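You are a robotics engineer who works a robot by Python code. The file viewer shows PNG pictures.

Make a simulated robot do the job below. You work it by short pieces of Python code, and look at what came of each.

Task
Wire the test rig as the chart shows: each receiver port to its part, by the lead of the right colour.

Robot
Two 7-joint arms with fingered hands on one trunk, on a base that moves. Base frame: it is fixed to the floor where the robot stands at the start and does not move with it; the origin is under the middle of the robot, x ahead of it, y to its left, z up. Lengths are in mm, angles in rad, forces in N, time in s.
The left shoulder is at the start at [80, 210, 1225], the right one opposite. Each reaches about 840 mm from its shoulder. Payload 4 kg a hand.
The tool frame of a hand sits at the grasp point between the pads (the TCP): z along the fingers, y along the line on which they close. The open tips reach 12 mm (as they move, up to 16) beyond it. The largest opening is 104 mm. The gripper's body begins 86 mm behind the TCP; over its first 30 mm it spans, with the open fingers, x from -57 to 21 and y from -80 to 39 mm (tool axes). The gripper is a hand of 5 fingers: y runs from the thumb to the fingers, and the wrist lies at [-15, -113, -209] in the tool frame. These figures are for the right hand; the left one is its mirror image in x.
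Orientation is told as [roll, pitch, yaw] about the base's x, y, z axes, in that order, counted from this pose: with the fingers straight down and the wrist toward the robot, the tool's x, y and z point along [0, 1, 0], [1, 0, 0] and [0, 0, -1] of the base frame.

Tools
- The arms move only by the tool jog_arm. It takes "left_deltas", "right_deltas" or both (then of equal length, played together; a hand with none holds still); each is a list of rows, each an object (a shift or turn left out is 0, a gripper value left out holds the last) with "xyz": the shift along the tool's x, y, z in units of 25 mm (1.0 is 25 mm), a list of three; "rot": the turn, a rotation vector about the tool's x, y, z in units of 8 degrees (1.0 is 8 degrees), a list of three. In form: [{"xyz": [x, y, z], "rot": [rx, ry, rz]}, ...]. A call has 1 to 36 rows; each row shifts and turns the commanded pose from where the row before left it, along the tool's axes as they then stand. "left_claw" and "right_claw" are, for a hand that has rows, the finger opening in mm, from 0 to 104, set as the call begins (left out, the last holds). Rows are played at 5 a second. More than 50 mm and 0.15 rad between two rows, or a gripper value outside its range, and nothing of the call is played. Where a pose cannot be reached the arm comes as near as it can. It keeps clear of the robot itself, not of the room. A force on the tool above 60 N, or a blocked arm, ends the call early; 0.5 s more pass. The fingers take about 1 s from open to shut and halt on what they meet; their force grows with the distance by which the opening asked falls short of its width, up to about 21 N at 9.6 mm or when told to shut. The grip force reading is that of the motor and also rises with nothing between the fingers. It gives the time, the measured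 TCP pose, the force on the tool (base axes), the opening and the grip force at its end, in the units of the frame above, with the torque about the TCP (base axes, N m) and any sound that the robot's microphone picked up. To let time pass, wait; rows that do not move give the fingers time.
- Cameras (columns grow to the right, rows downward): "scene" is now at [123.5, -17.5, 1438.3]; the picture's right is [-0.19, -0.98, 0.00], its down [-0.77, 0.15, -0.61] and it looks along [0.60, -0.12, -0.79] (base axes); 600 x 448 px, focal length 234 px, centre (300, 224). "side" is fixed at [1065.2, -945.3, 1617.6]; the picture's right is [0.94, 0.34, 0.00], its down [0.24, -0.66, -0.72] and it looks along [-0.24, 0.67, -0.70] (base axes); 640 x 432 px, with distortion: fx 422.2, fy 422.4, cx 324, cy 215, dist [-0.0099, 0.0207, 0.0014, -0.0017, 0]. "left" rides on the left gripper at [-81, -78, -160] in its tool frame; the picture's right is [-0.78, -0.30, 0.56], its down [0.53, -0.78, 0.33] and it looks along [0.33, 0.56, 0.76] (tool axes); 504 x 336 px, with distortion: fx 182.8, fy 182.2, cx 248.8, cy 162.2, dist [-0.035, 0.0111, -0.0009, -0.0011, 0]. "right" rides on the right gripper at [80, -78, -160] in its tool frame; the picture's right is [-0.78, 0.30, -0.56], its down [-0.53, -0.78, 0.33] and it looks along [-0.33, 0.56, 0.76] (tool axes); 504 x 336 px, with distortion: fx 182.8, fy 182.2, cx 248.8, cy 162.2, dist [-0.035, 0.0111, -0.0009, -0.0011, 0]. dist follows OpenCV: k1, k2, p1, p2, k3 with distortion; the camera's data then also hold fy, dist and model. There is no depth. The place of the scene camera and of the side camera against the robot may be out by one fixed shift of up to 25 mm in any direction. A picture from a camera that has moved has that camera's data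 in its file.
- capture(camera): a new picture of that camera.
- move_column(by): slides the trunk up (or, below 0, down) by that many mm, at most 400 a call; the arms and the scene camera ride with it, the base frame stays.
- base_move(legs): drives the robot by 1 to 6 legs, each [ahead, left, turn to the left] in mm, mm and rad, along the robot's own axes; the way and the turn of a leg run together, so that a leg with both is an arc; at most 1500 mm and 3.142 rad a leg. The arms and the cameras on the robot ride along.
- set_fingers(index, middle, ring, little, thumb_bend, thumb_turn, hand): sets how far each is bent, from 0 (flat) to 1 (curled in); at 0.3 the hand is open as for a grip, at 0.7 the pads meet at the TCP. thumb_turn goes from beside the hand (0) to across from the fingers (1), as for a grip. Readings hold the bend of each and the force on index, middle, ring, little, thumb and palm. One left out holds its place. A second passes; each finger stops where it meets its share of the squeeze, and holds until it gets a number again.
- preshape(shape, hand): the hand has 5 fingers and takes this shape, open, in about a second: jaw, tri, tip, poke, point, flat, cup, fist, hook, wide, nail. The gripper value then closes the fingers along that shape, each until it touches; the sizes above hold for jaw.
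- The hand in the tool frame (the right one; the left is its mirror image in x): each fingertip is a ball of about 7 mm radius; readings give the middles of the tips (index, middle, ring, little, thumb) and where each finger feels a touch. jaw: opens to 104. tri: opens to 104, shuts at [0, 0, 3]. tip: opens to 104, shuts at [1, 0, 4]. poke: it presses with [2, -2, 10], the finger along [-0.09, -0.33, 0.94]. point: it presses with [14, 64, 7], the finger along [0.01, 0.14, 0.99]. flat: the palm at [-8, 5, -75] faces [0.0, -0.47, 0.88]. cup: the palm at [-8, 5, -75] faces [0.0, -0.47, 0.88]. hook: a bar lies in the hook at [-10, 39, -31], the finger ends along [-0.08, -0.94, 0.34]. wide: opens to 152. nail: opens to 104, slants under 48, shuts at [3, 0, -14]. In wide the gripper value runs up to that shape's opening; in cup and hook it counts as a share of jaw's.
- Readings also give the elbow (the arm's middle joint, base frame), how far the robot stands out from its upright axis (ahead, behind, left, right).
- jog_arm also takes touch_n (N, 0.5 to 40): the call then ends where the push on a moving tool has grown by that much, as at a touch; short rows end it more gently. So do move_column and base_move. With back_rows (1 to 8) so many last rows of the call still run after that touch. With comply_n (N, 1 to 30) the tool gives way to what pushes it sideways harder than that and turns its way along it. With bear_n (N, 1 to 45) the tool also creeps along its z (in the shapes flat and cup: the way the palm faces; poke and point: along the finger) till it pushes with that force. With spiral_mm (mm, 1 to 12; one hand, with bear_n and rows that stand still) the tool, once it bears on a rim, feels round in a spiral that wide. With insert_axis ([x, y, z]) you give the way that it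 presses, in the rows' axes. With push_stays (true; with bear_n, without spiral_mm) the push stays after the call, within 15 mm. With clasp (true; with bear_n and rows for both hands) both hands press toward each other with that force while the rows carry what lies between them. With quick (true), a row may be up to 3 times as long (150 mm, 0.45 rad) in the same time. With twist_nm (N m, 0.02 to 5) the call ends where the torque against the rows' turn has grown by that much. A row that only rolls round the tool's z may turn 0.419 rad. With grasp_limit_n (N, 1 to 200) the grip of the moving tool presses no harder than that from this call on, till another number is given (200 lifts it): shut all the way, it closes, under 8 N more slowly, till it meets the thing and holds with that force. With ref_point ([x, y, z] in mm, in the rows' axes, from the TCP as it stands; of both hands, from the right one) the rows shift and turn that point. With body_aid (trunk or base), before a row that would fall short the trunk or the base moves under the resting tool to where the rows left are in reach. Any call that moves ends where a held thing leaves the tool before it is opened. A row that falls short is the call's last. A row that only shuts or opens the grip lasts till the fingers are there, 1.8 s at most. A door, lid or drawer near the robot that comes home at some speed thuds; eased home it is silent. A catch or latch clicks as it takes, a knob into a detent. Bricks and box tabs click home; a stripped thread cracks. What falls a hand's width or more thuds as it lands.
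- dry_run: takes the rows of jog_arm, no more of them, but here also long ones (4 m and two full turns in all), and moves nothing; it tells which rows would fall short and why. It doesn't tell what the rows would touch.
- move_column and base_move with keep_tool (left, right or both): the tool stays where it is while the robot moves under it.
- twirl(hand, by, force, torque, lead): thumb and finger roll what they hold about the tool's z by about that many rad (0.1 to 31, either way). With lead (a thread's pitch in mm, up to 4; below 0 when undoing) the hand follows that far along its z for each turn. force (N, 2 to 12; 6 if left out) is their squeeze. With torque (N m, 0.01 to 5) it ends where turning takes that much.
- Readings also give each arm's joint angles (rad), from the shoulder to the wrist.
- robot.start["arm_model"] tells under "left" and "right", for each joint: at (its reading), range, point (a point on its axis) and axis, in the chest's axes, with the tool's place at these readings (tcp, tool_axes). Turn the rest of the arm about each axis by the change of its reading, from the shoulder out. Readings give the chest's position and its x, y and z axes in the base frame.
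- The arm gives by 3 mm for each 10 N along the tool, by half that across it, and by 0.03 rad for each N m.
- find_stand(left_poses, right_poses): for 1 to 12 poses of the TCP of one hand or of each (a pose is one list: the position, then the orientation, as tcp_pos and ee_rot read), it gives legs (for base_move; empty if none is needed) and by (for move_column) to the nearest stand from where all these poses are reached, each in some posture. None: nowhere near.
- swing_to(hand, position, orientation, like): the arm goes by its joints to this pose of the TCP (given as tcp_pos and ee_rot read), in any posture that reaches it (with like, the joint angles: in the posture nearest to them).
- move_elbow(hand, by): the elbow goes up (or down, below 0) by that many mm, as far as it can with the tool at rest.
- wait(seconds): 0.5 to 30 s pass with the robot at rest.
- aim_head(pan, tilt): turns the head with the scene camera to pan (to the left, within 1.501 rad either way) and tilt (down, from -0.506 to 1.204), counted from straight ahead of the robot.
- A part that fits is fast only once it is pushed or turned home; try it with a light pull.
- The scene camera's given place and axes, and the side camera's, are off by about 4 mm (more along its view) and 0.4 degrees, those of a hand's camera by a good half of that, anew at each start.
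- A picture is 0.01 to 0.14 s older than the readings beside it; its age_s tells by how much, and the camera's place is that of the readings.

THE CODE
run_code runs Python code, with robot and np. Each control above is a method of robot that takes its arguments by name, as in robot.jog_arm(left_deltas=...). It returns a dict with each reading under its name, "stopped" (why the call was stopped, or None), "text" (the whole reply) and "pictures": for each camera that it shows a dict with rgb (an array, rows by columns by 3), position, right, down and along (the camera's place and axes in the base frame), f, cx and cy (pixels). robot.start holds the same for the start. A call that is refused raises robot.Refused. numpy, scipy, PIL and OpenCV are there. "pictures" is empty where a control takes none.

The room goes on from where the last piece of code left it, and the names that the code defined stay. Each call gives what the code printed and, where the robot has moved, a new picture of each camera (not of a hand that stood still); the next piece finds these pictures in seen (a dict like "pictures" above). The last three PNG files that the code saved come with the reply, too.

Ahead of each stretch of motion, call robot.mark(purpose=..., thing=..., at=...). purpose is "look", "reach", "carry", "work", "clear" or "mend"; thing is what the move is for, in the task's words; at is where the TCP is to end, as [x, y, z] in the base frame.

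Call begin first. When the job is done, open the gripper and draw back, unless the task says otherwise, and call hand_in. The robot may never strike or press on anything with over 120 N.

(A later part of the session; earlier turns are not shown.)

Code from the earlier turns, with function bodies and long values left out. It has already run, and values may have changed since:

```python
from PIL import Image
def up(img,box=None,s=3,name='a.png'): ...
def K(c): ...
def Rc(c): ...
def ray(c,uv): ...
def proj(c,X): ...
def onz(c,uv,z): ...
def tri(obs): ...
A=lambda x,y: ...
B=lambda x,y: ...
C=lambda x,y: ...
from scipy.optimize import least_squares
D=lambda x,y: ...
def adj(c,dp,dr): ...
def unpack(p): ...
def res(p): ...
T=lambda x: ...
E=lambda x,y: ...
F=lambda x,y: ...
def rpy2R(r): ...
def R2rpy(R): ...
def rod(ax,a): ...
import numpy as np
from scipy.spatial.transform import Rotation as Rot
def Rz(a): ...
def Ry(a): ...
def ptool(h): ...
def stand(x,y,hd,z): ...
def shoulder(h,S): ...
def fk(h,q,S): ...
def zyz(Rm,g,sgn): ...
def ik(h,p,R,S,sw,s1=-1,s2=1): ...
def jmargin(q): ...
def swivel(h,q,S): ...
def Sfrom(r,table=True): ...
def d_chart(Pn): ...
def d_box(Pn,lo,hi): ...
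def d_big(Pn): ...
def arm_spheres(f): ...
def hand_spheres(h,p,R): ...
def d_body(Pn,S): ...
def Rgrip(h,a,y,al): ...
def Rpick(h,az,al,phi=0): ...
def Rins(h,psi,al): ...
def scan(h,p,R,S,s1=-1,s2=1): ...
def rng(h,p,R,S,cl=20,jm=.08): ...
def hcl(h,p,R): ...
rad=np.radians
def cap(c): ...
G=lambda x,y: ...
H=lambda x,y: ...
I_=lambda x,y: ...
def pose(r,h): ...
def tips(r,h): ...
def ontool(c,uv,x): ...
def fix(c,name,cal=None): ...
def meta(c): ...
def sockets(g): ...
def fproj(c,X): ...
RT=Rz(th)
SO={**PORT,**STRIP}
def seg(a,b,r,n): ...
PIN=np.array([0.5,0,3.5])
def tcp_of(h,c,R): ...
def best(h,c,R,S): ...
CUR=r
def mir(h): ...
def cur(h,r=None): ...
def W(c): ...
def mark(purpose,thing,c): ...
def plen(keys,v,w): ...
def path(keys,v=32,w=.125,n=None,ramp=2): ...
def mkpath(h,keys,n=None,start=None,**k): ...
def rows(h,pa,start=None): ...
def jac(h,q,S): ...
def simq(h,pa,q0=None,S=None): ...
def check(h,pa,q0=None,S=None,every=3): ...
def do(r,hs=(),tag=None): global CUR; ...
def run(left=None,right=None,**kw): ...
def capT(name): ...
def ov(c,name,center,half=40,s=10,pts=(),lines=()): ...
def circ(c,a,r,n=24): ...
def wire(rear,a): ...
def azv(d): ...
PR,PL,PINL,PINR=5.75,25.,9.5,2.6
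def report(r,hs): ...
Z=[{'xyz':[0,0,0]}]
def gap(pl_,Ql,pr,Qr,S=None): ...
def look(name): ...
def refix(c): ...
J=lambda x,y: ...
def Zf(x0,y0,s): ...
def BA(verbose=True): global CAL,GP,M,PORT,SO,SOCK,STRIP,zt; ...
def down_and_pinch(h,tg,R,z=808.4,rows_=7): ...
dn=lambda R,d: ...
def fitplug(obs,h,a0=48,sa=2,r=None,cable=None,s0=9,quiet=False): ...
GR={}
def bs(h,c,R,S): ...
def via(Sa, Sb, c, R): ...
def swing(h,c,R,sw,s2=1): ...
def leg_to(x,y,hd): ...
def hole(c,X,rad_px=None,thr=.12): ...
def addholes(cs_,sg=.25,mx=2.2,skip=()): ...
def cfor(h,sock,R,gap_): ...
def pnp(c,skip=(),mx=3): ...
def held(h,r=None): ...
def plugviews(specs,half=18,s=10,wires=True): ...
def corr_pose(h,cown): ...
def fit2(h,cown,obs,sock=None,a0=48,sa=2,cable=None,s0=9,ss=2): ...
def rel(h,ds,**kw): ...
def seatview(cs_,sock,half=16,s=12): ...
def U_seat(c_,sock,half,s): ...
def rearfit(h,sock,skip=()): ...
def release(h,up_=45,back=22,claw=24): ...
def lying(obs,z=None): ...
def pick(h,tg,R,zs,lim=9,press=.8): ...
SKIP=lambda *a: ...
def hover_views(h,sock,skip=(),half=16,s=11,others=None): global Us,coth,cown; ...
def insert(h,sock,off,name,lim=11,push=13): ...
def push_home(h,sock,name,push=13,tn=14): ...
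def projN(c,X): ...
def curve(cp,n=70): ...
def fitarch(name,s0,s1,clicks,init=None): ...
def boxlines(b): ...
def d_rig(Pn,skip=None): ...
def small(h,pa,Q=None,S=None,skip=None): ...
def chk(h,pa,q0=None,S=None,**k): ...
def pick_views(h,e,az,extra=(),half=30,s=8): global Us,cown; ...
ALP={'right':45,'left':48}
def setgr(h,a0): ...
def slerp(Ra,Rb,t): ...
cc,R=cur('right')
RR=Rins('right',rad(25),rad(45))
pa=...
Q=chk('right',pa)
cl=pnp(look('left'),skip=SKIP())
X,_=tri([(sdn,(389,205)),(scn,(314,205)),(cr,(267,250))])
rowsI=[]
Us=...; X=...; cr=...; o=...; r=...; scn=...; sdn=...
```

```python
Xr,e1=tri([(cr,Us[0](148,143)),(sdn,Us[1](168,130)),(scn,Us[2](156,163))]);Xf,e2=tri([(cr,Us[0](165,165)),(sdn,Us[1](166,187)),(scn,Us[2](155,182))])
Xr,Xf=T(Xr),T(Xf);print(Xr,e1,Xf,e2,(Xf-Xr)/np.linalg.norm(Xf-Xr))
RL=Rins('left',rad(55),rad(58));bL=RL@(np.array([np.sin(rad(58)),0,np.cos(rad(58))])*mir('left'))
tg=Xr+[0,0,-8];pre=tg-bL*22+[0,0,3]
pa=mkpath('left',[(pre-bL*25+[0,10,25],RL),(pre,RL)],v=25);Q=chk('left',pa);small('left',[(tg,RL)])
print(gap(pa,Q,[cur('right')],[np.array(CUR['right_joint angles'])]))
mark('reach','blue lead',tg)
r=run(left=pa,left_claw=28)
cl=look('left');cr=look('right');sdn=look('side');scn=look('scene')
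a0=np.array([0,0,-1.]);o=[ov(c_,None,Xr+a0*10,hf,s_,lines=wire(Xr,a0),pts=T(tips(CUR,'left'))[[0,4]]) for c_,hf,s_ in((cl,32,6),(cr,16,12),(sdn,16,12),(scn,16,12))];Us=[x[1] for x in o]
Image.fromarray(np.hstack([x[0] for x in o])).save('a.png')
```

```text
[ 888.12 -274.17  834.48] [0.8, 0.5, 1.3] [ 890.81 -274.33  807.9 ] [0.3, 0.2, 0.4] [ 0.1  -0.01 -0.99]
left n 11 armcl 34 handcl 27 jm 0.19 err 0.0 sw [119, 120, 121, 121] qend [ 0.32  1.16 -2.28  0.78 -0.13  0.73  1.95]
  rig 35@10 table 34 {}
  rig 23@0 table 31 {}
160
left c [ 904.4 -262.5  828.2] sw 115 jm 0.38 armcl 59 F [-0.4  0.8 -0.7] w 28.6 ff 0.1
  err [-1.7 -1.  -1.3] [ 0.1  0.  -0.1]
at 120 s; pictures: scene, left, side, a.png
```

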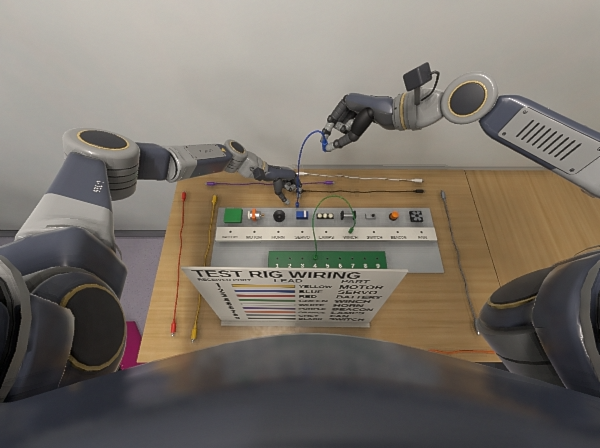

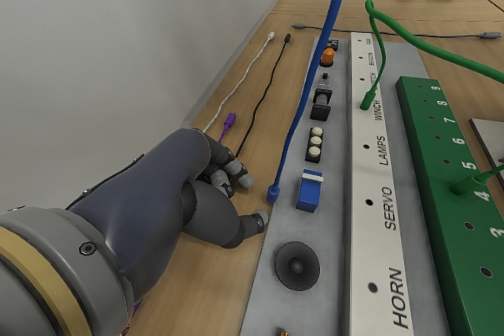

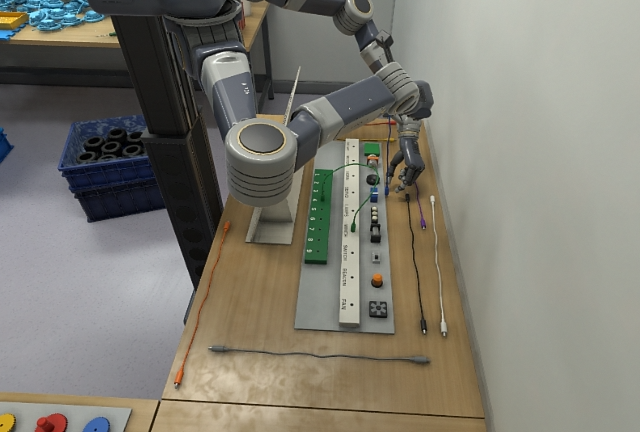

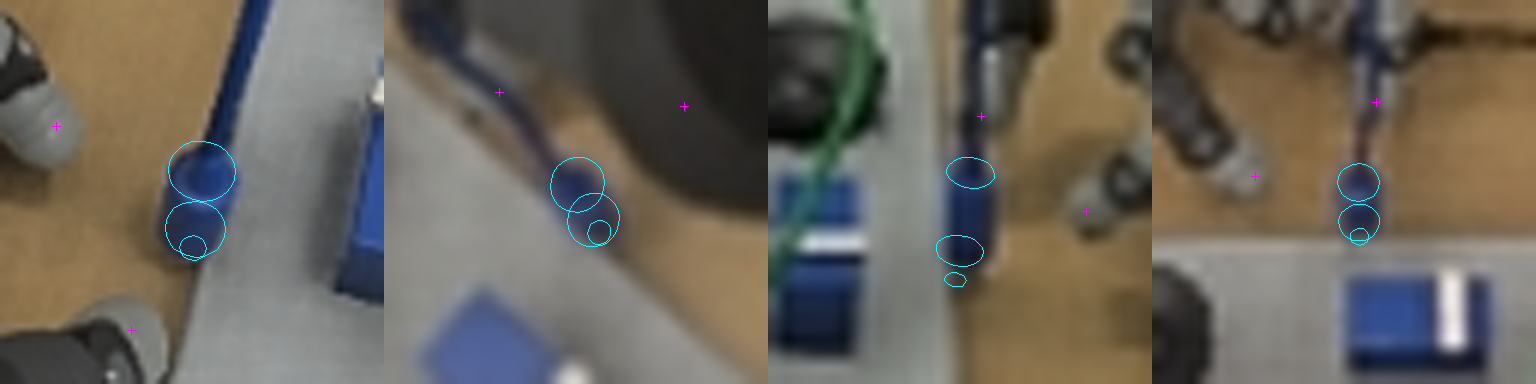

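```python
def hanging(obs):
    def un(x):
        a=np.array([x[3],x[4],-1.]);return x[:3],a/np.linalg.norm(a)
    def res(x):
        e,a=un(x);o=[]
        for c,u0,u1,sg in obs:
            if u0 is not None: o+=list((fproj(c,RT@e)-u0)/sg)
            if u1 is not None: o+=list((fproj(c,RT@(e+a*PL))-u1)/sg)
        return np.array(o+[x[3]/.3,x[4]/.3])
    s=least_squares(res,np.r_[T(tri([(c,u0) for c,u0,u1,sg in obs if u0 is not None])[0]),0,0]);e,a=un(s.x)
    print('rear',e.round(1),'a',a.round(3),'res',s.fun.round(1));return e,a
e,a=hanging([(cl,Us[0](204,180),Us[0](190,236),.3),(cr,Us[1](191,185),Us[1](214,215),.6),(sdn,Us[2](204,178),Us[2](202,250),.4),(scn,Us[3](206,183),Us[3](206,212),.5)])
def airgrab(h,e,a,a0,s0=8,deep=.3):
    cc,R=cur(h);R2=Rgrip(h,a,R[:,1],rad(a0));b=R2@(np.array([np.sin(rad(a0)),0,np.cos(rad(a0))])*mir(h))
    tg=e+a*s0+b*deep+R2[:,1]*1.2
    pa=mkpath(h,[(tg,R2)],v=7,w=.05,ramp=1.5);small(h,pa)
    r=run(**{h:pa})
    r=do(robot.jog_arm(**{h+'_deltas':Z*6,h+'_claw':0},grasp_limit_n=11),[h])
    print(r[h+'_finger forces'][::4],np.array(r[h+'_fingertips'])[[0,4]].tolist(),r[h+'_touch'][::4])
    ALP[h]=a0;at=np.array([-np.cos(rad(a0)),0,np.sin(rad(a0))]);GR[h]=((-at*s0+[0,-1.3,0])*mir(h),at*mir(h))
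    return r
r=airgrab('left',e,a,58)
cl=look('left');cr=look('right');sdn=look('side')
im,Us=plugviews([(cl,'left'),(sdn,'left')],16,11);im2,_=plugviews([(cl,'left'),(sdn,'left')],16,11,False)
Image.fromarray(np.hstack([im2,im])).save('a.png')
```

```text
rear [ 887.5 -273.4  832.8] a [ 0.06  0.01 -1.  ] res [-0.4 -0.4 -0.8 -0.4 -0.3  0.2 -0.7  0.  -1.1 -0.6 -1.7  0.5 -0.5  0.6 -0.5  1.6  0.2  0. ]
  rig 22@4 table 30 {}
left c [ 891.  -273.5  826.6] sw 114 jm 0.36 armcl 85 F [0.  1.  0.2] w 28.6 ff 0.0
  err [2.6 1.  1.7] [0.1 0.1 0.1]
left c [ 891.  -273.8  827. ] sw 114 jm 0.36 armcl 85 F [-0.4 -0.4 -0.3] w 5.4 ff 10.4
[9.4, 9.1] [[-1.1, 8.1, 3.8], [-0.9, -12.5, 2.7]] [[-2.1, 3.2, 4.9], [-1.7, -8.3, 3.9]]
at 124 s; pictures: scene, left, side, a.png
```

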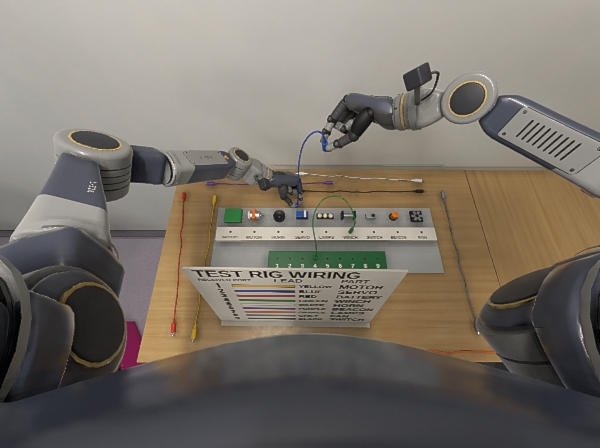

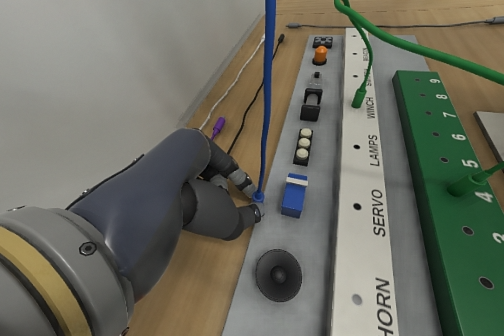

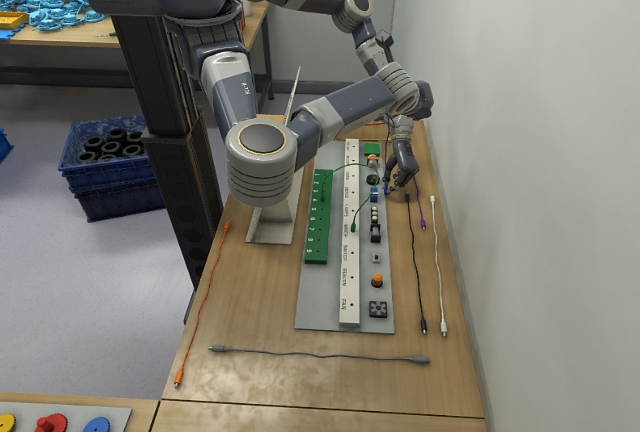

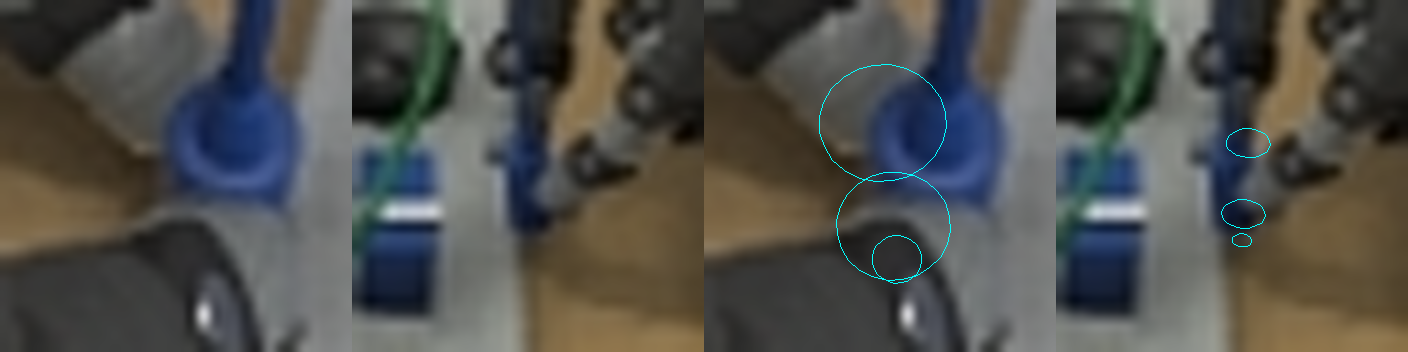

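```python
EST={h:cur(h) for h in('left','right')};LASTRD={h:tuple(CUR[h+'_tcp_pos']) for h in EST}
EST['left']=(EST['left'][0]-np.array([1.0,.3,.6]),EST['left'][1])
def cmd(h): return EST[h][0].copy(),EST[h][1].copy()
def blend(h,r,k):
    c,R=cur(h,r);c0,R0_=EST[h]
    if np.linalg.norm(c-c0)>6: k=1.
    EST[h]=(c0+k*(c-c0),slerp(R0_,R,k));LASTRD[h]=tuple(r[h+'_tcp_pos'])
def jog(hs=None,**kw):
    r=robot.jog_arm(**kw)
    for h in EST:
        rw=kw.get(h+'_deltas');F=np.linalg.norm(r[h+'_ft_force'])
        if rw:
            c,R=EST[h];p=tcp_of(h,c,R);L_=0
            for x in rw:
                d=np.array(x.get('xyz',[0,0,0]))*25;p=p+R@d;L_+=np.linalg.norm(d);R=R@Rot.from_rotvec(np.array(x.get('rot',[0,0,0]))*rad(8)).as_matrix()
            EST[h]=(p+R@(PIN*mir(h)),R)
            if r['stopped']: blend(h,r,1.)
            elif F<2.5: blend(h,r,.5 if L_>100 else .3)
        elif tuple(r[h+'_tcp_pos'])!=LASTRD[h] and F<2.5: blend(h,r,.25)
    return do(r,[h for h in EST if kw.get(h+'_deltas')] if hs is None else hs)
def reset_est(r):
    for h in EST: blend(h,r,1.)
    return r
_mk=mkpath
def mkpath(h,keys,n=None,start=None,**k): return _mk(h,keys,n=n,start=start or cmd(h),**k)
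_rows=rows
def rows(h,pa,start=None): return _rows(h,pa,start or cmd(h))
def report(r,hs):
    for h in hs:
        c,R=cur(h,r);S=Sfrom(r);q=np.array(r[h+'_joint angles']);Pn,rs=arm_spheres(fk(h,q,S))
        print(h,'c',c.round(1),'sw',int(np.degrees(swivel(h,q,S))),'jm',jmargin(q).round(2),'armcl',int((d_big(Pn)-rs).min()),'F',(RT.T@np.array(r[h+'_ft_force'])).round(1),'w',r[h+'_grip_width'],'ff',r[h+'_finger forces'][::4])
    extra=[l[:150] for l in r['text'].split('\n') if not l.startswith(('left_','right_','clock','trunk travel','robot x','stands out','chest','head pan')) and 'joints allow' not in l]
    extra=[l.split(';')[0].replace('the force on the tool changed by as much as was asked','touch') for l in extra]
    if extra: print('NOTE',extra)
def run(left=None,right=None,**kw):
    ps={h:p for h,p in(('left',left),('right',right)) if p is not None};n=max(len(p) for p in ps.values())
    rw={h:rows(h,p)+[{'xyz':[0,0,0]}]*(n-len(p)) for h,p in ps.items()}
    m=int(np.ceil(n/36));ln=int(np.ceil(n/m))
    for i in range(0,n,ln):
        r=jog(hs=None if i+ln>=n else (),**{h+'_deltas':x[i:i+ln] for h,x in rw.items()},**kw)
        if r['stopped']: break
    print('  err',{h:(cur(h)[0]-p[-1][0]).round(1).tolist() for h,p in ps.items()})
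    return r
def relrows(h,ds):
    R=cmd(h)[1];return [{'xyz':(R.T@np.array(d,float)/25).tolist()} for d in ds]
def rel(h,ds,**kw): return jog(**{h+'_deltas':relrows(h,ds)},**kw)
def gripinfo(h): print('  tips',np.array(CUR[h+'_fingertips'])[[0,4]].tolist(),'touch',CUR[h+'_touch'][::4])
def pick(h,tg,R,zs,lim=11,press=1.0):
    tg=np.array([tg[0],tg[1],zs+8.])
    pa=mkpath(h,[(tg+[0,0,3.5],R)],v=5.5,ramp=1)+[(tg+[0,0,z],R) for z in np.arange(2.6,-6,-.8)]
    r=jog(hs=(),**{h+'_deltas':rows(h,pa)},touch_n=2.5)
    cc,R=cur(h);print('touch',r['stopped'] is not None,'dz',(cc[2]-zs).round(1),'dxy',(cc-tg)[:2].round(1),r[h+'_finger forces'])
    r=jog(**{h+'_deltas':[dn(R,press/2)]*2+Z*4,h+'_claw':0},grasp_limit_n=lim)
    gripinfo(h);print('  tip z',T(tips(r,h))[[0,4],2]-zs)
    return r
def insert(h,sock,off,name,lim=11,push=13):
    mark('work',name+' lead into %s'%(('port %d'%sock) if isinstance(sock,int) else sock),SO[sock]+[0,0,14])
    off=np.array(off,float);n=max(2,int(np.ceil(np.linalg.norm(off[:2])/1.5)));d1=max(off[2]-3.5,0)
    d2=off[2]-d1+4.5;m=int(np.ceil(d2/1.));cc,R=cmd(h)
    r=jog(hs=(),**{h+'_deltas':relrows(h,[[-off[0]/n,-off[1]/n,-d1/n]]*n+[[0,0,-d2/m]]*m)},touch_n=3,grasp_limit_n=lim)
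    c2,_=cur(h);depth=cc[2]-c2[2]-off[2];print('stage 1: stopped',r['stopped'] is not None,'depth %.1f'%depth,'F',T(r[h+'_ft_force']).round(1),r[h+'_finger forces'][::4])
    if r['stopped'] and depth<3.5: return False
    return push_home(h,sock,name,push)
mark('mend','blue lead',[887,-275,825])
cc,R=cmd('left');b=R@(np.array([np.sin(rad(58)),0,np.cos(rad(58))])*mir('left'))
r=rel('left',[[0,0,0]]*2+[(b*4.2+[0,0,-2])/2]*2,left_claw=17)
r=jog(left_deltas=Z*5,left_claw=0,grasp_limit_n=11);gripinfo('left')
cl=look('left');sdn=look('side')
im,Us=plugviews([(cl,'left'),(sdn,'left')],16,11);im2,_=plugviews([(cl,'left'),(sdn,'left')],16,11,False)
Image.fromarray(np.hstack([im2,im])).save('a.png')
```

```text
left c [ 886.7 -275.9  823.8] sw 114 jm 0.36 armcl 89 F [-0.2 -0.3  0.5] w 15.0 ff [0.1, 0.0]
left c [ 886.9 -276.   823.9] sw 114 jm 0.36 armcl 88 F [ 0.1 -0.7  0. ] w 10.1 ff [8.5, 8.5]
  tips [[-0.7, 9.3, 2.5], [0.0, -12.4, 1.9]] touch [[0.6, 5.3, 2.6], [1.0, -7.3, 1.0]]
at 128 s; pictures: scene, left, side, a.png
```

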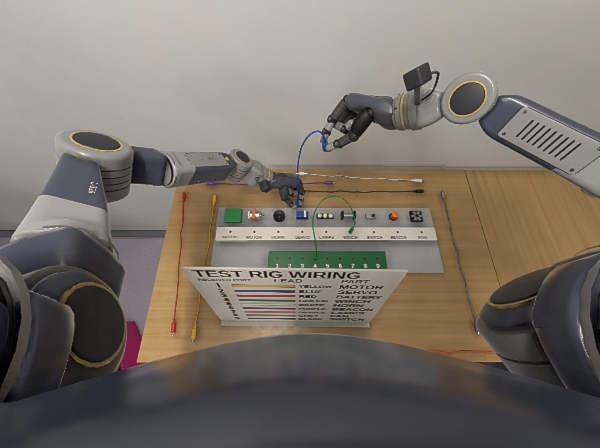

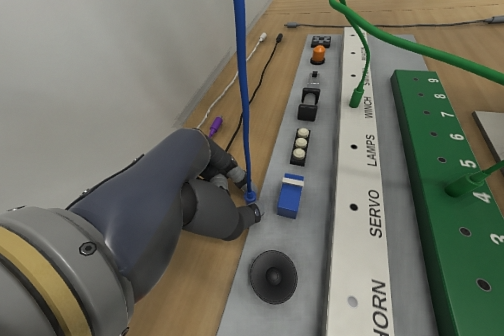

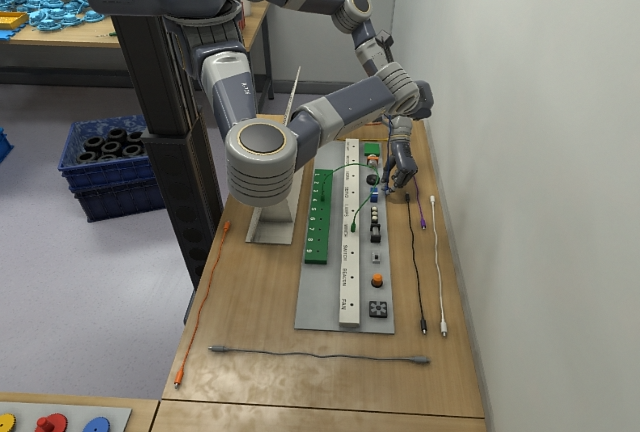

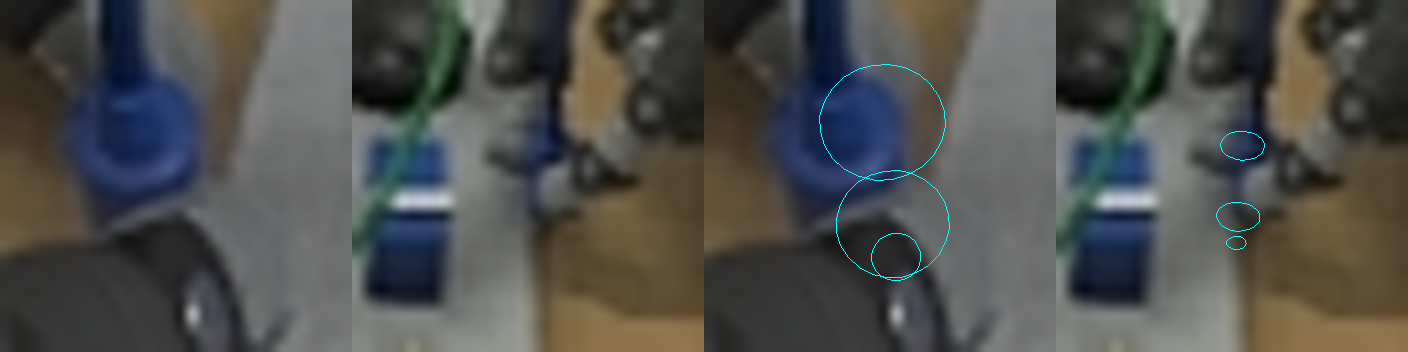

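```python
at=np.array([-np.cos(rad(58)),0,np.sin(rad(58))]);bt=np.array([np.sin(rad(58)),0,np.cos(rad(58))])
GR['left']=((-at*8.5-bt*3.5+[0,-1.7,0])*mir('left'),at*mir('left'))
RL=Rins('left',rad(58),rad(58));cL=cfor('left',2,RL,7);cc,R=cmd('left')
pl_=mkpath('left',[(cc+[-3,3,45],R),([800,-245,900],RL),(cL+[12,4,22],RL),(cL,RL)],v=25);Ql=chk('left',pl_)
RR=Rins('right',rad(35),rad(45))
pr=mkpath('right',[([835,-300,1030],RR)],n=len(pl_));Qr=chk('right',pr);print(gap(pl_,Ql,pr,Qr))
mark('carry','blue lead',cL)
r=run(left=pl_,right=pr)
hover_views('left',2)
```

```text
left n 13 armcl 69 handcl 28 jm 0.08 err 0.0 sw [115, 117, 118, 118, 116] qend [ 0.72  1.21 -2.48  1.63 -0.42  0.2   1.99]
  rig 25@0 table 36 {}
right n 13 armcl 147 handcl 102 jm 0.72 err 0.0 sw [84, 82, 81, 80, 79] qend [ 0.98  1.15 -1.83  1.74  1.84 -0.63  0.09]
  rig 190@12 table 221 {}
93
left c [ 703.7 -255.3  854.9] sw 118 jm 0.07 armcl 65 F [ 0.2 -0.9 -0.2] w 10.1 ff [8.3, 8.4]
right c [ 835.5 -300.6 1029.1] sw 79 jm 0.73 armcl 146 F [ 0.2 -0.2 -0.1] w 9.2 ff [3.8, 3.6]
  err {'left': [0.2, 0.7, -1.5], 'right': [0.5, -0.6, -0.9]}
left holes 9 shift [ 0.5 -0.   0.2] [-1.7 -1.9 -0.9] rms 0.07
right holes 4 shift [ 0.2 -0.4  0.3] [0.2 1.3 2.6] rms 0.04
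[8.3, 8.4] [[-0.7, 9.3, 2.5], [0.0, -12.4, 1.9]] pred tip-hole [0.4 0.4 5.8]
at 131 s; pictures: scene, right, left, side, a.png
```

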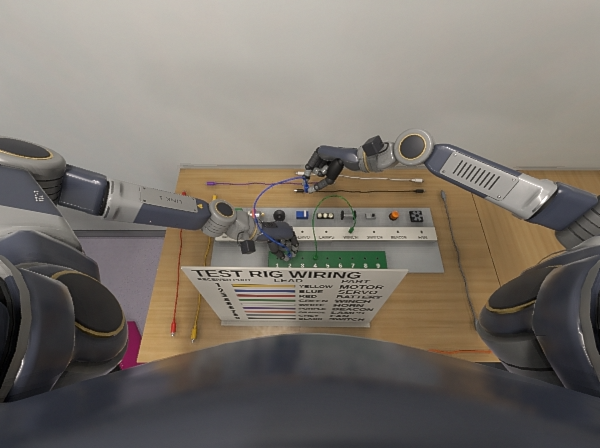

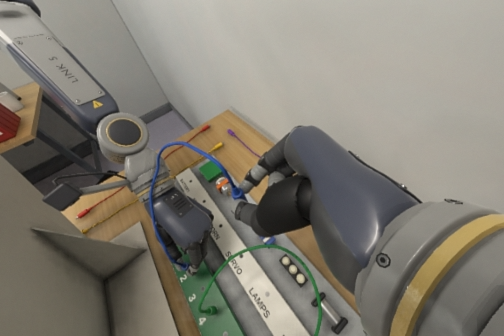

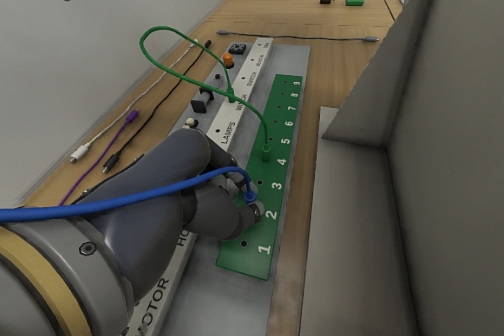

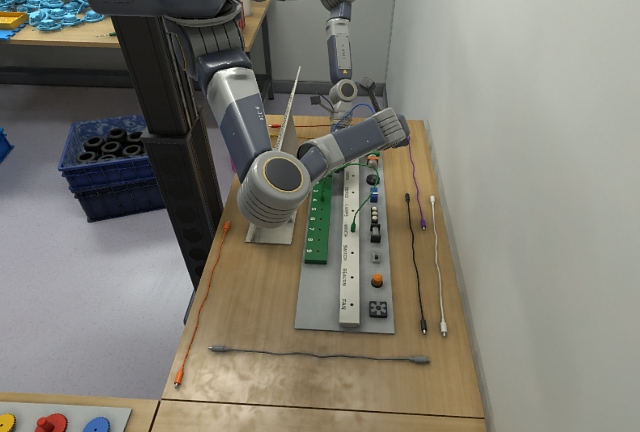

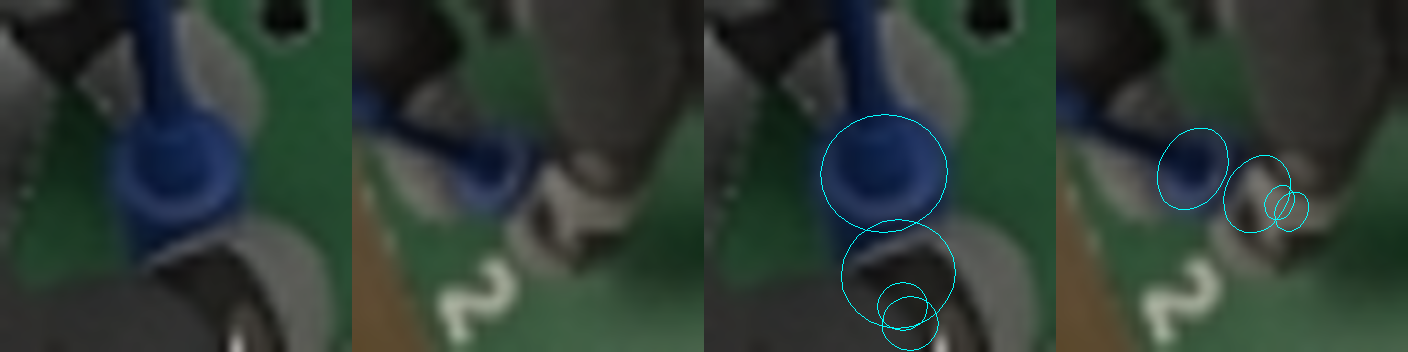

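```python
e,a=fit2('left',cown,[(cown,Us[0](176,165),0,.3),(coth,Us[1](138,170),0,.4)],2,cable=Us[0](153,50),a0=58,sa=3)
off=e+a*(PL+PINL)-SO[2]
if np.linalg.norm(off[:2])<3.5:
    ok=insert('left',2,off,'blue')
cl=pnp(look('left'),skip=SKIP(2));cr=look('right')
Image.fromarray(seatview([cl,cr],2,16,11)).save('a.png')
```

```text
left alpha 59.3 ay -0.2 s 8.9 rear(tool) [-2.2 -1.1 -5.9] a [-0.02 -0.01 -1.  ] tip-hole [ 0.1 -0.4  6.2] res [ 0.1 -0.   0.1 -0.4 -0.1  0.1 -0.   0.4 -0.1]
stage 1: stopped False depth 3.5 F [ 0.4 -0.7  1.2] [3.5, 3.2]
left c [ 701.  -256.7  839.3] sw 116 jm 0.07 armcl 64 F [-2.1 -0.2  0.1] w 1.6 ff [0.0, 0.1]
NOTE ['stopped in row 10 (left hand): the held thing left the tool']
no snap
left holes 10 shift [-0.3 -1.6 -0.4] [-0.9  0.4 -0.1] rms 0.09
at 135 s; pictures: scene, left, side, a.png
```

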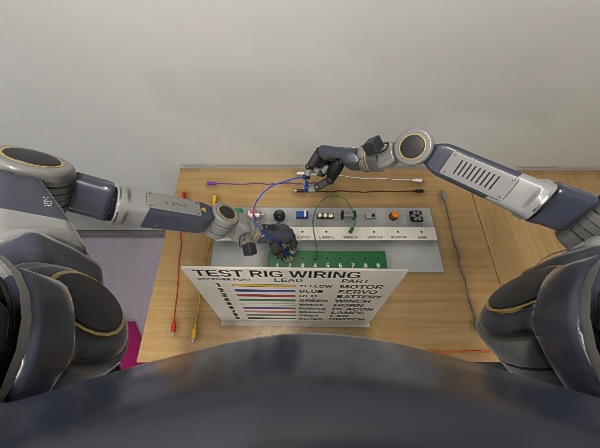

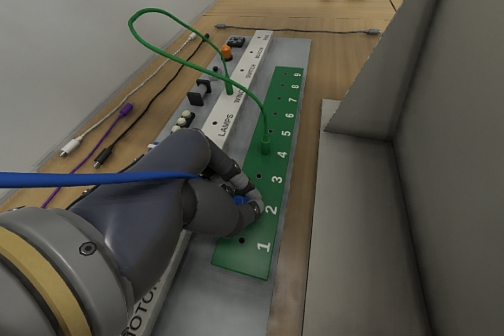

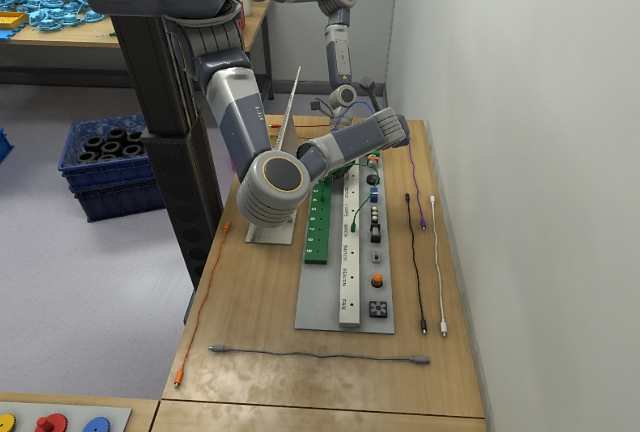

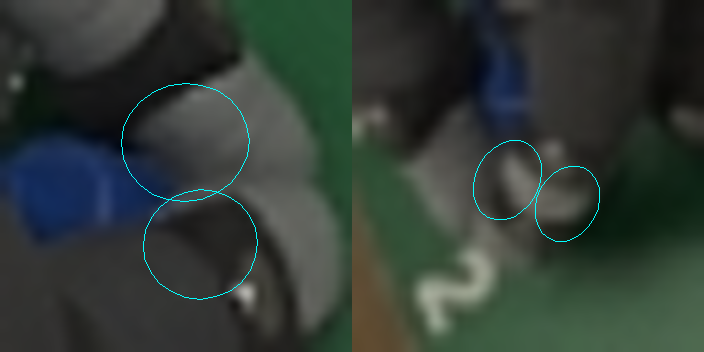

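```python
cc,R=cmd('right');RR=Rins('right',rad(45),rad(45))
pr=mkpath('right',[([775,-305,1120],slerp(R,RR,.6)),([712,-312,1153],RR)],v=16);Qr=chk('right',pr)
cL,RL=cmd('left');bL=RL@(bt*mir('left'));bL[2]=0
n=len(pr)
pl_=[(cL,RL)]*(n-3)+mkpath('left',[(cL-bL*14+[0,0,5],RL),(cL-bL*45+[0,25,50],RL)],v=12);Ql=chk('left',pl_);print(gap(pl_,Ql,pr,Qr))
cl=look('left');cr=look('right');scn=look('scene')
Image.fromarray(np.hstack([ov(c_,None,SO[2]+[0,10,60],hf,s_)[0] for c_,hf,s_ in((cl,70,3),(cr,42,5),(scn,30,7))])).save('a.png')
```

```text
right n 14 armcl 148 handcl 89 jm 0.36 err 0.0 sw [79, 81, 81, 82, 82] qend [ 1.18  1.4  -1.65  2.21  1.98 -0.79  0.29]
  rig 193@0 table 224 {}
left n 20 armcl 65 handcl 25 jm 0.07 err 0.0 sw [116, 116, 116, 116, 116] qend [ 0.8   1.36 -2.45  1.63 -0.36  0.37  1.96]
  rig 20@0 table 43 {}
125
at 135 s; pictures: a.png
```

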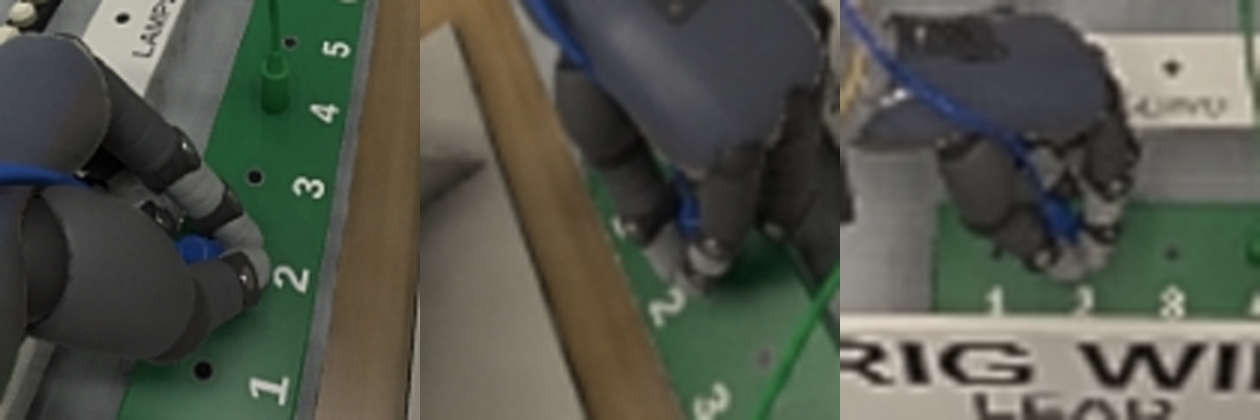

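```python
mark('mend','blue lead',[712,-312,1153])
r=run(right=pr)
pl_=[(cL,RL)]*2+mkpath('left',[(cL-bL*14+[0,0,5],RL),(cL-bL*45+[0,25,50],RL)],v=12)
r=run(left=pl_,left_claw=26)
r=do(robot.preshape(shape='tri',hand='left'),['left']);print(r['left_fingertips'],r['left_bend'])
cl=look('left');cr=look('right');scn=look('scene');sdn=look('side')
o=[ov(c_,None,SO[2]+[0,0,20],hf,s_,pts=[SO[2]]) for c_,hf,s_ in((cl,32,6),(cr,24,8),(sdn,24,8),(scn,16,12))];Us=[x[1] for x in o]
Image.fromarray(np.hstack([x[0] for x in o])).save('a.png')
```

```text
right c [ 710.5 -312.2 1154.3] sw 82 jm 0.34 armcl 179 F [-0.2 -0.3 -0.6] w 9.2 ff [3.7, 3.5]
  err {'right': [-1.5, -0.2, 1.3]}
left c [ 740.3 -208.1  889.1] sw 116 jm 0.11 armcl 105 F [ 0.1 -0.1  0.2] w 26.7 ff [0.0, 0.1]
  err {'left': [1.3, -0.3, -0.2]}
left c [ 740.2 -208.3  888.8] sw 116 jm 0.11 armcl 105 F [-0.  -0.4 -0.3] w 93.4 ff [0.1, 0.1]
[[-8.0, 57.2, 2.9], [9.1, 53.7, 4.0], [24.8, -6.6, -55.1], [36.7, -8.0, -62.0], [0.4, -58.4, 0.9]] [0.31, 0.33, 0.95, 0.96, 0.36, 0.98]
at 144 s; pictures: scene, right, left, side, a.png
```

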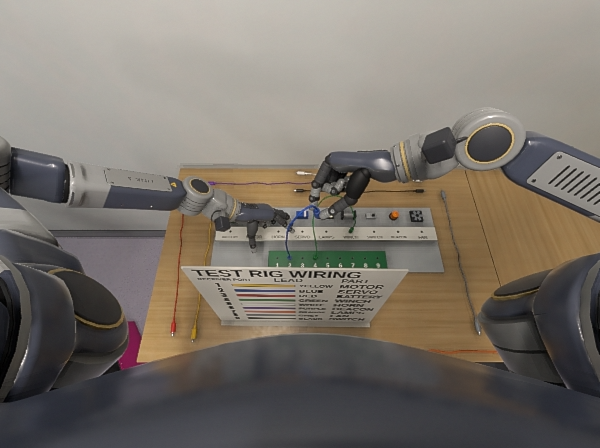

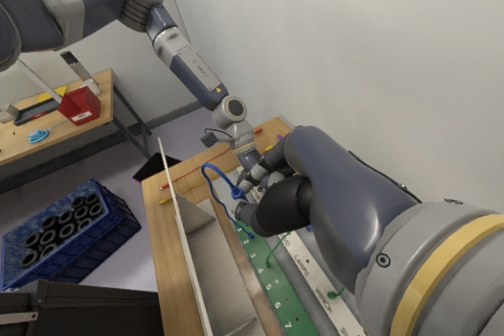

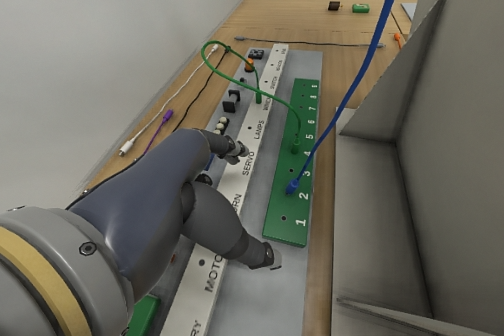

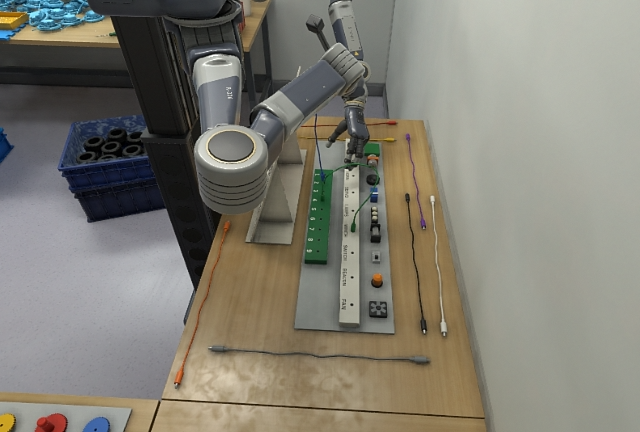

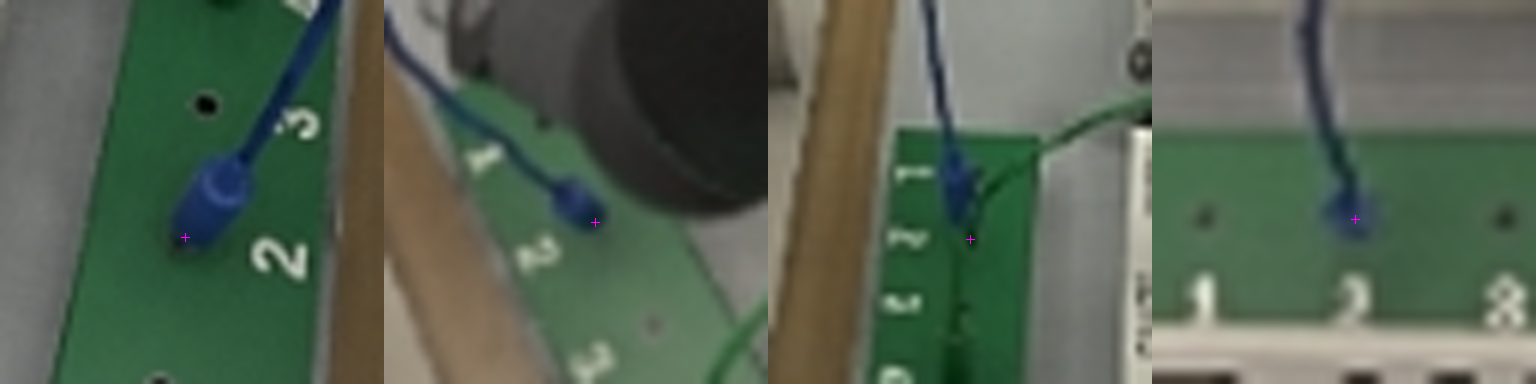

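```python
cl=pnp(cl,skip=SKIP(2));cr=pnp(cr,skip=SKIP(2));scn=pnp(scn,skip=SKIP(2))
e,a=hanging([(cl,Us[0](226,184),Us[0](197,226),.3),(cr,Us[1](188,198),Us[1](204,213),.6),(sdn,Us[2](189,172),Us[2](198,218),.4),(scn,Us[3](201,217),None,.5)])
print('tip-hole',(e+a*(PL+PINL)-SO[2]).round(1))
for ps in(58,66,74):
    RL=Rins('left',rad(ps),rad(65));print(ps,hcl('left',tcp_of('left',SO[2]+[0,0,18],RL),RL),best('left',SO[2]+[0,0,18],RL,Sfrom(CUR)))
RL=Rgrip('left',a,Rins('left',rad(68),0)[:,1],rad(65));print(hcl('left',tcp_of('left',e+a*7,RL),RL))
```

```text
left holes 11 shift [ 0.   0.  -1.2] [-2.1 -0.5  0.3] rms 0.17
right holes 3 shift [-0.2  0.  -0.2] [ 0.3  0.5 -0.1] rms 0.03
scene holes 13 shift [-0.  -0.1 -0.5] [-0.   0.1 -0.2] rms 0.07
rear [ 700.3 -251.8  855.3] a [ 0.14 -0.03 -0.99] res [ 0.2 -0.7 -0.4  0.5 -1.  -0.2  0.1  0.7 -0.4 -0.9 -0.4  1.7 -1.2 -1.2  0.5 -0.1]
tip-hole [-0.5  0.1 -2.3]
58 11.146306724569655 +[75..110 c49] -[75..110 c49]
66 20.944635532314088 +[65..115 c70] -[65..115 c70]
74 31.430985370870857 +[60..120 c90] -[60..120 c90]
-6.065705016172595
at 144 s; pictures: none, as the robot has not moved
```

```python
a65=rad(65);at=np.array([-np.cos(a65),0,np.sin(a65)]);bt=np.array([np.sin(a65),0,np.cos(a65)])
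RL=Rins('left',rad(72),a65);bL=RL@(bt*mir('left'))
pre=SO[2]+[0,0,25]-bL*27
pl_=mkpath('left',[(pre-bL*8+[0,5,15],RL),(pre,RL)],v=14);Ql=chk('left',pl_)
cc,R=cmd('right');pr=mkpath('right',[(cc+[42,-6,-1],R)],n=len(pl_));print(gap(pl_,Ql,pr,simq('right',pr)))
r=run(left=pl_,right=pr,left_claw=26)
print(r['left_fingertips'])
cl=pnp(look('left'),skip=SKIP(2));cr=pnp(look('right'),skip=SKIP(2));scn=pnp(look('scene'),skip=SKIP(2));sdn=look('side')
o=[ov(c_,None,SO[2]+[5,0,24],hf,s_,lines=wire(SO[2]+[0,0,31],[0,0,-1])[:2],pts=T(tips(CUR,'left'))[[0,1,4]]) for c_,hf,s_ in((cl,38,5),(cr,19,10),(sdn,19,10),(scn,19,10))];Us=[x[1] for x in o]
Image.fromarray(np.hstack([x[0] for x in o])).save('a.png')
```

```text
left n 7 armcl 107 handcl 54 jm 0.11 err 0.0 sw [117, 123, 123] qend [ 0.57  1.29 -2.45  1.52 -0.43  0.34  1.9 ]
  rig 33@6 table 53 {}
151
left c [ 732.7 -244.2  848.4] sw 125 jm 0.1 armcl 109 F [-0.7 -0.4  0.2] w 26.0 ff [0.0, 0.0]
right c [ 752.7 -317.4 1153.1] sw 81 jm 0.49 armcl 182 F [ 0.2  0.1 -0.6] w 9.2 ff [3.7, 3.4]
  err {'left': [1.5, 0.2, 0.0], 'right': [-0.5, 0.6, 0.3]}
[[-8.7, 20.6, 3.8], [9.2, 20.1, 3.6], [24.8, -6.6, -55.1], [36.5, -7.6, -62.5], [0.6, -20.9, 2.2]]
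left holes 10 shift [-1.2 -0.3 -0.7] [-0.4 -1.  -0.2] rms 0.19
right holes 2 shift [-0.6 -0.2  0.1] [1.1 1.3 0.1] rms 0.03
scene holes 12 shift [-0.2  0.7 -0. ] [ 0.1 -0.7 -0.4] rms 0.05
at 148 s; pictures: scene, right, left, side, a.png
```

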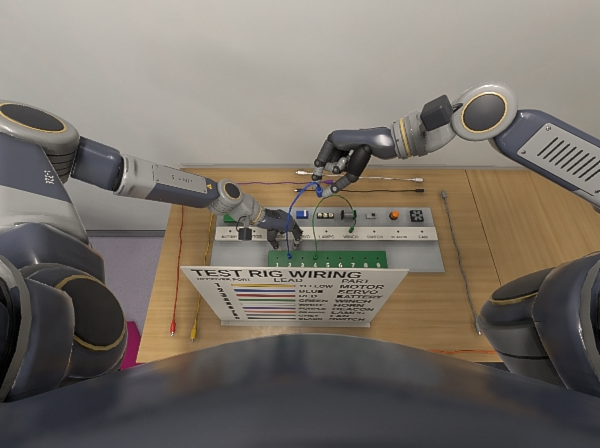

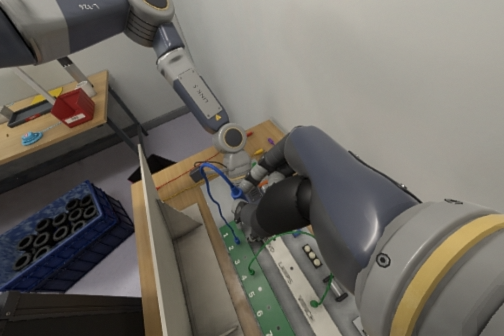

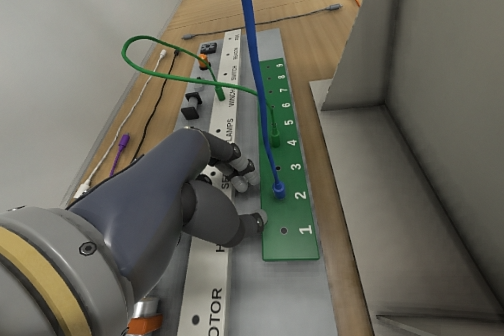

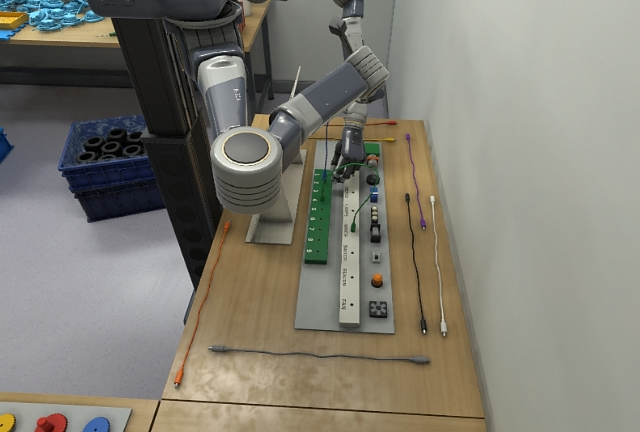

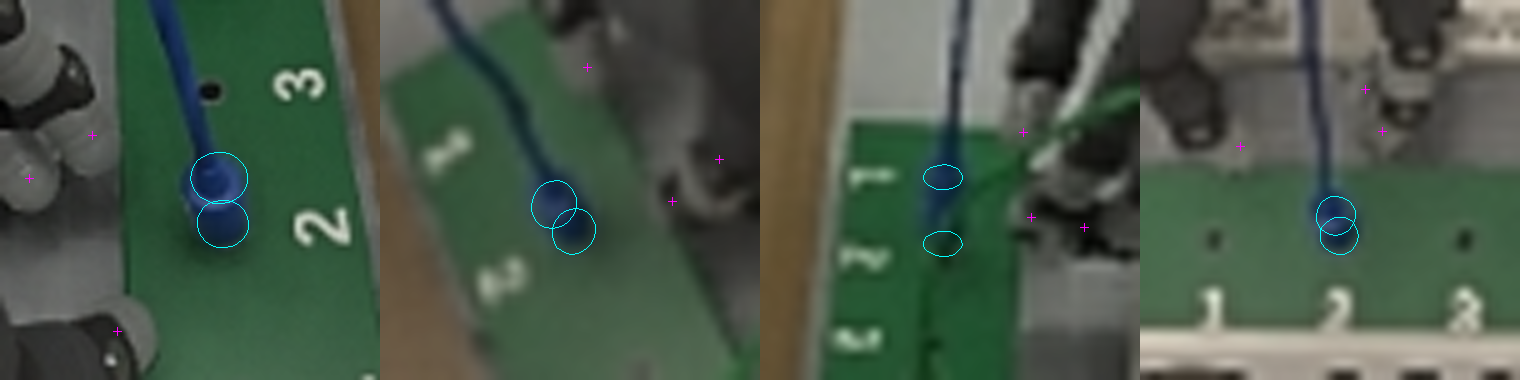

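```python
e=SO[2]+[1.0,.8,31];cc,R=cmd('left');tg=e+[0,0,-7]-R[:,1]*1.0
pa=mkpath('left',[(tg,RL)],v=7,ramp=1.5)
r=run(left=pa)
r=jog(left_deltas=Z*6,left_claw=0,grasp_limit_n=12);print(r['left_fingertips'],r['left_touch'],r['left_finger forces'])
ALP['left']=65;GR['left']=((-at*7+[0,1.0,0])*mir('left'),at*mir('left'))
hover_views('left',2,others='side')
```

```text
left c [ 708.7 -250.7  846.8] sw 126 jm 0.07 armcl 91 F [-0.1 -0.1  0.7] w 26.0 ff [0.0, 0.0]
  err {'left': [2.5, 0.4, -0.6]}
left c [ 708.1 -250.7  846.6] sw 126 jm 0.07 armcl 91 F [ 2.3 -1.  -0.7] w 4.2 ff [7.0, 10.1]
[[-9.1, 7.4, 4.1], [8.1, 7.0, 3.8], [25.2, -7.9, -64.1], [36.2, -6.9, -69.4], [1.2, -11.0, 1.7]] [[-5.7, 4.5, 3.8], [4.1, 4.7, 11.9], None, None, [-2.2, -5.6, 3.6]] [7.0, 8.0, 0.0, 0.1, 10.1, 0.0]
left holes 9 shift [ 0.7  0.2 -0.8] [-1.7  2.1 -1.4] rms 0.09
side holes 12 shift [-0.8  1.2 -0.7] [ 0.3 -0.9 -1.6] rms 0.11
[7.0, 10.1] [[-9.1, 7.4, 4.1], [1.2, -11.0, 1.7]] pred tip-hole [ 4.1  1.  -4.9]
at 151 s; pictures: scene, left, side, a.png
```

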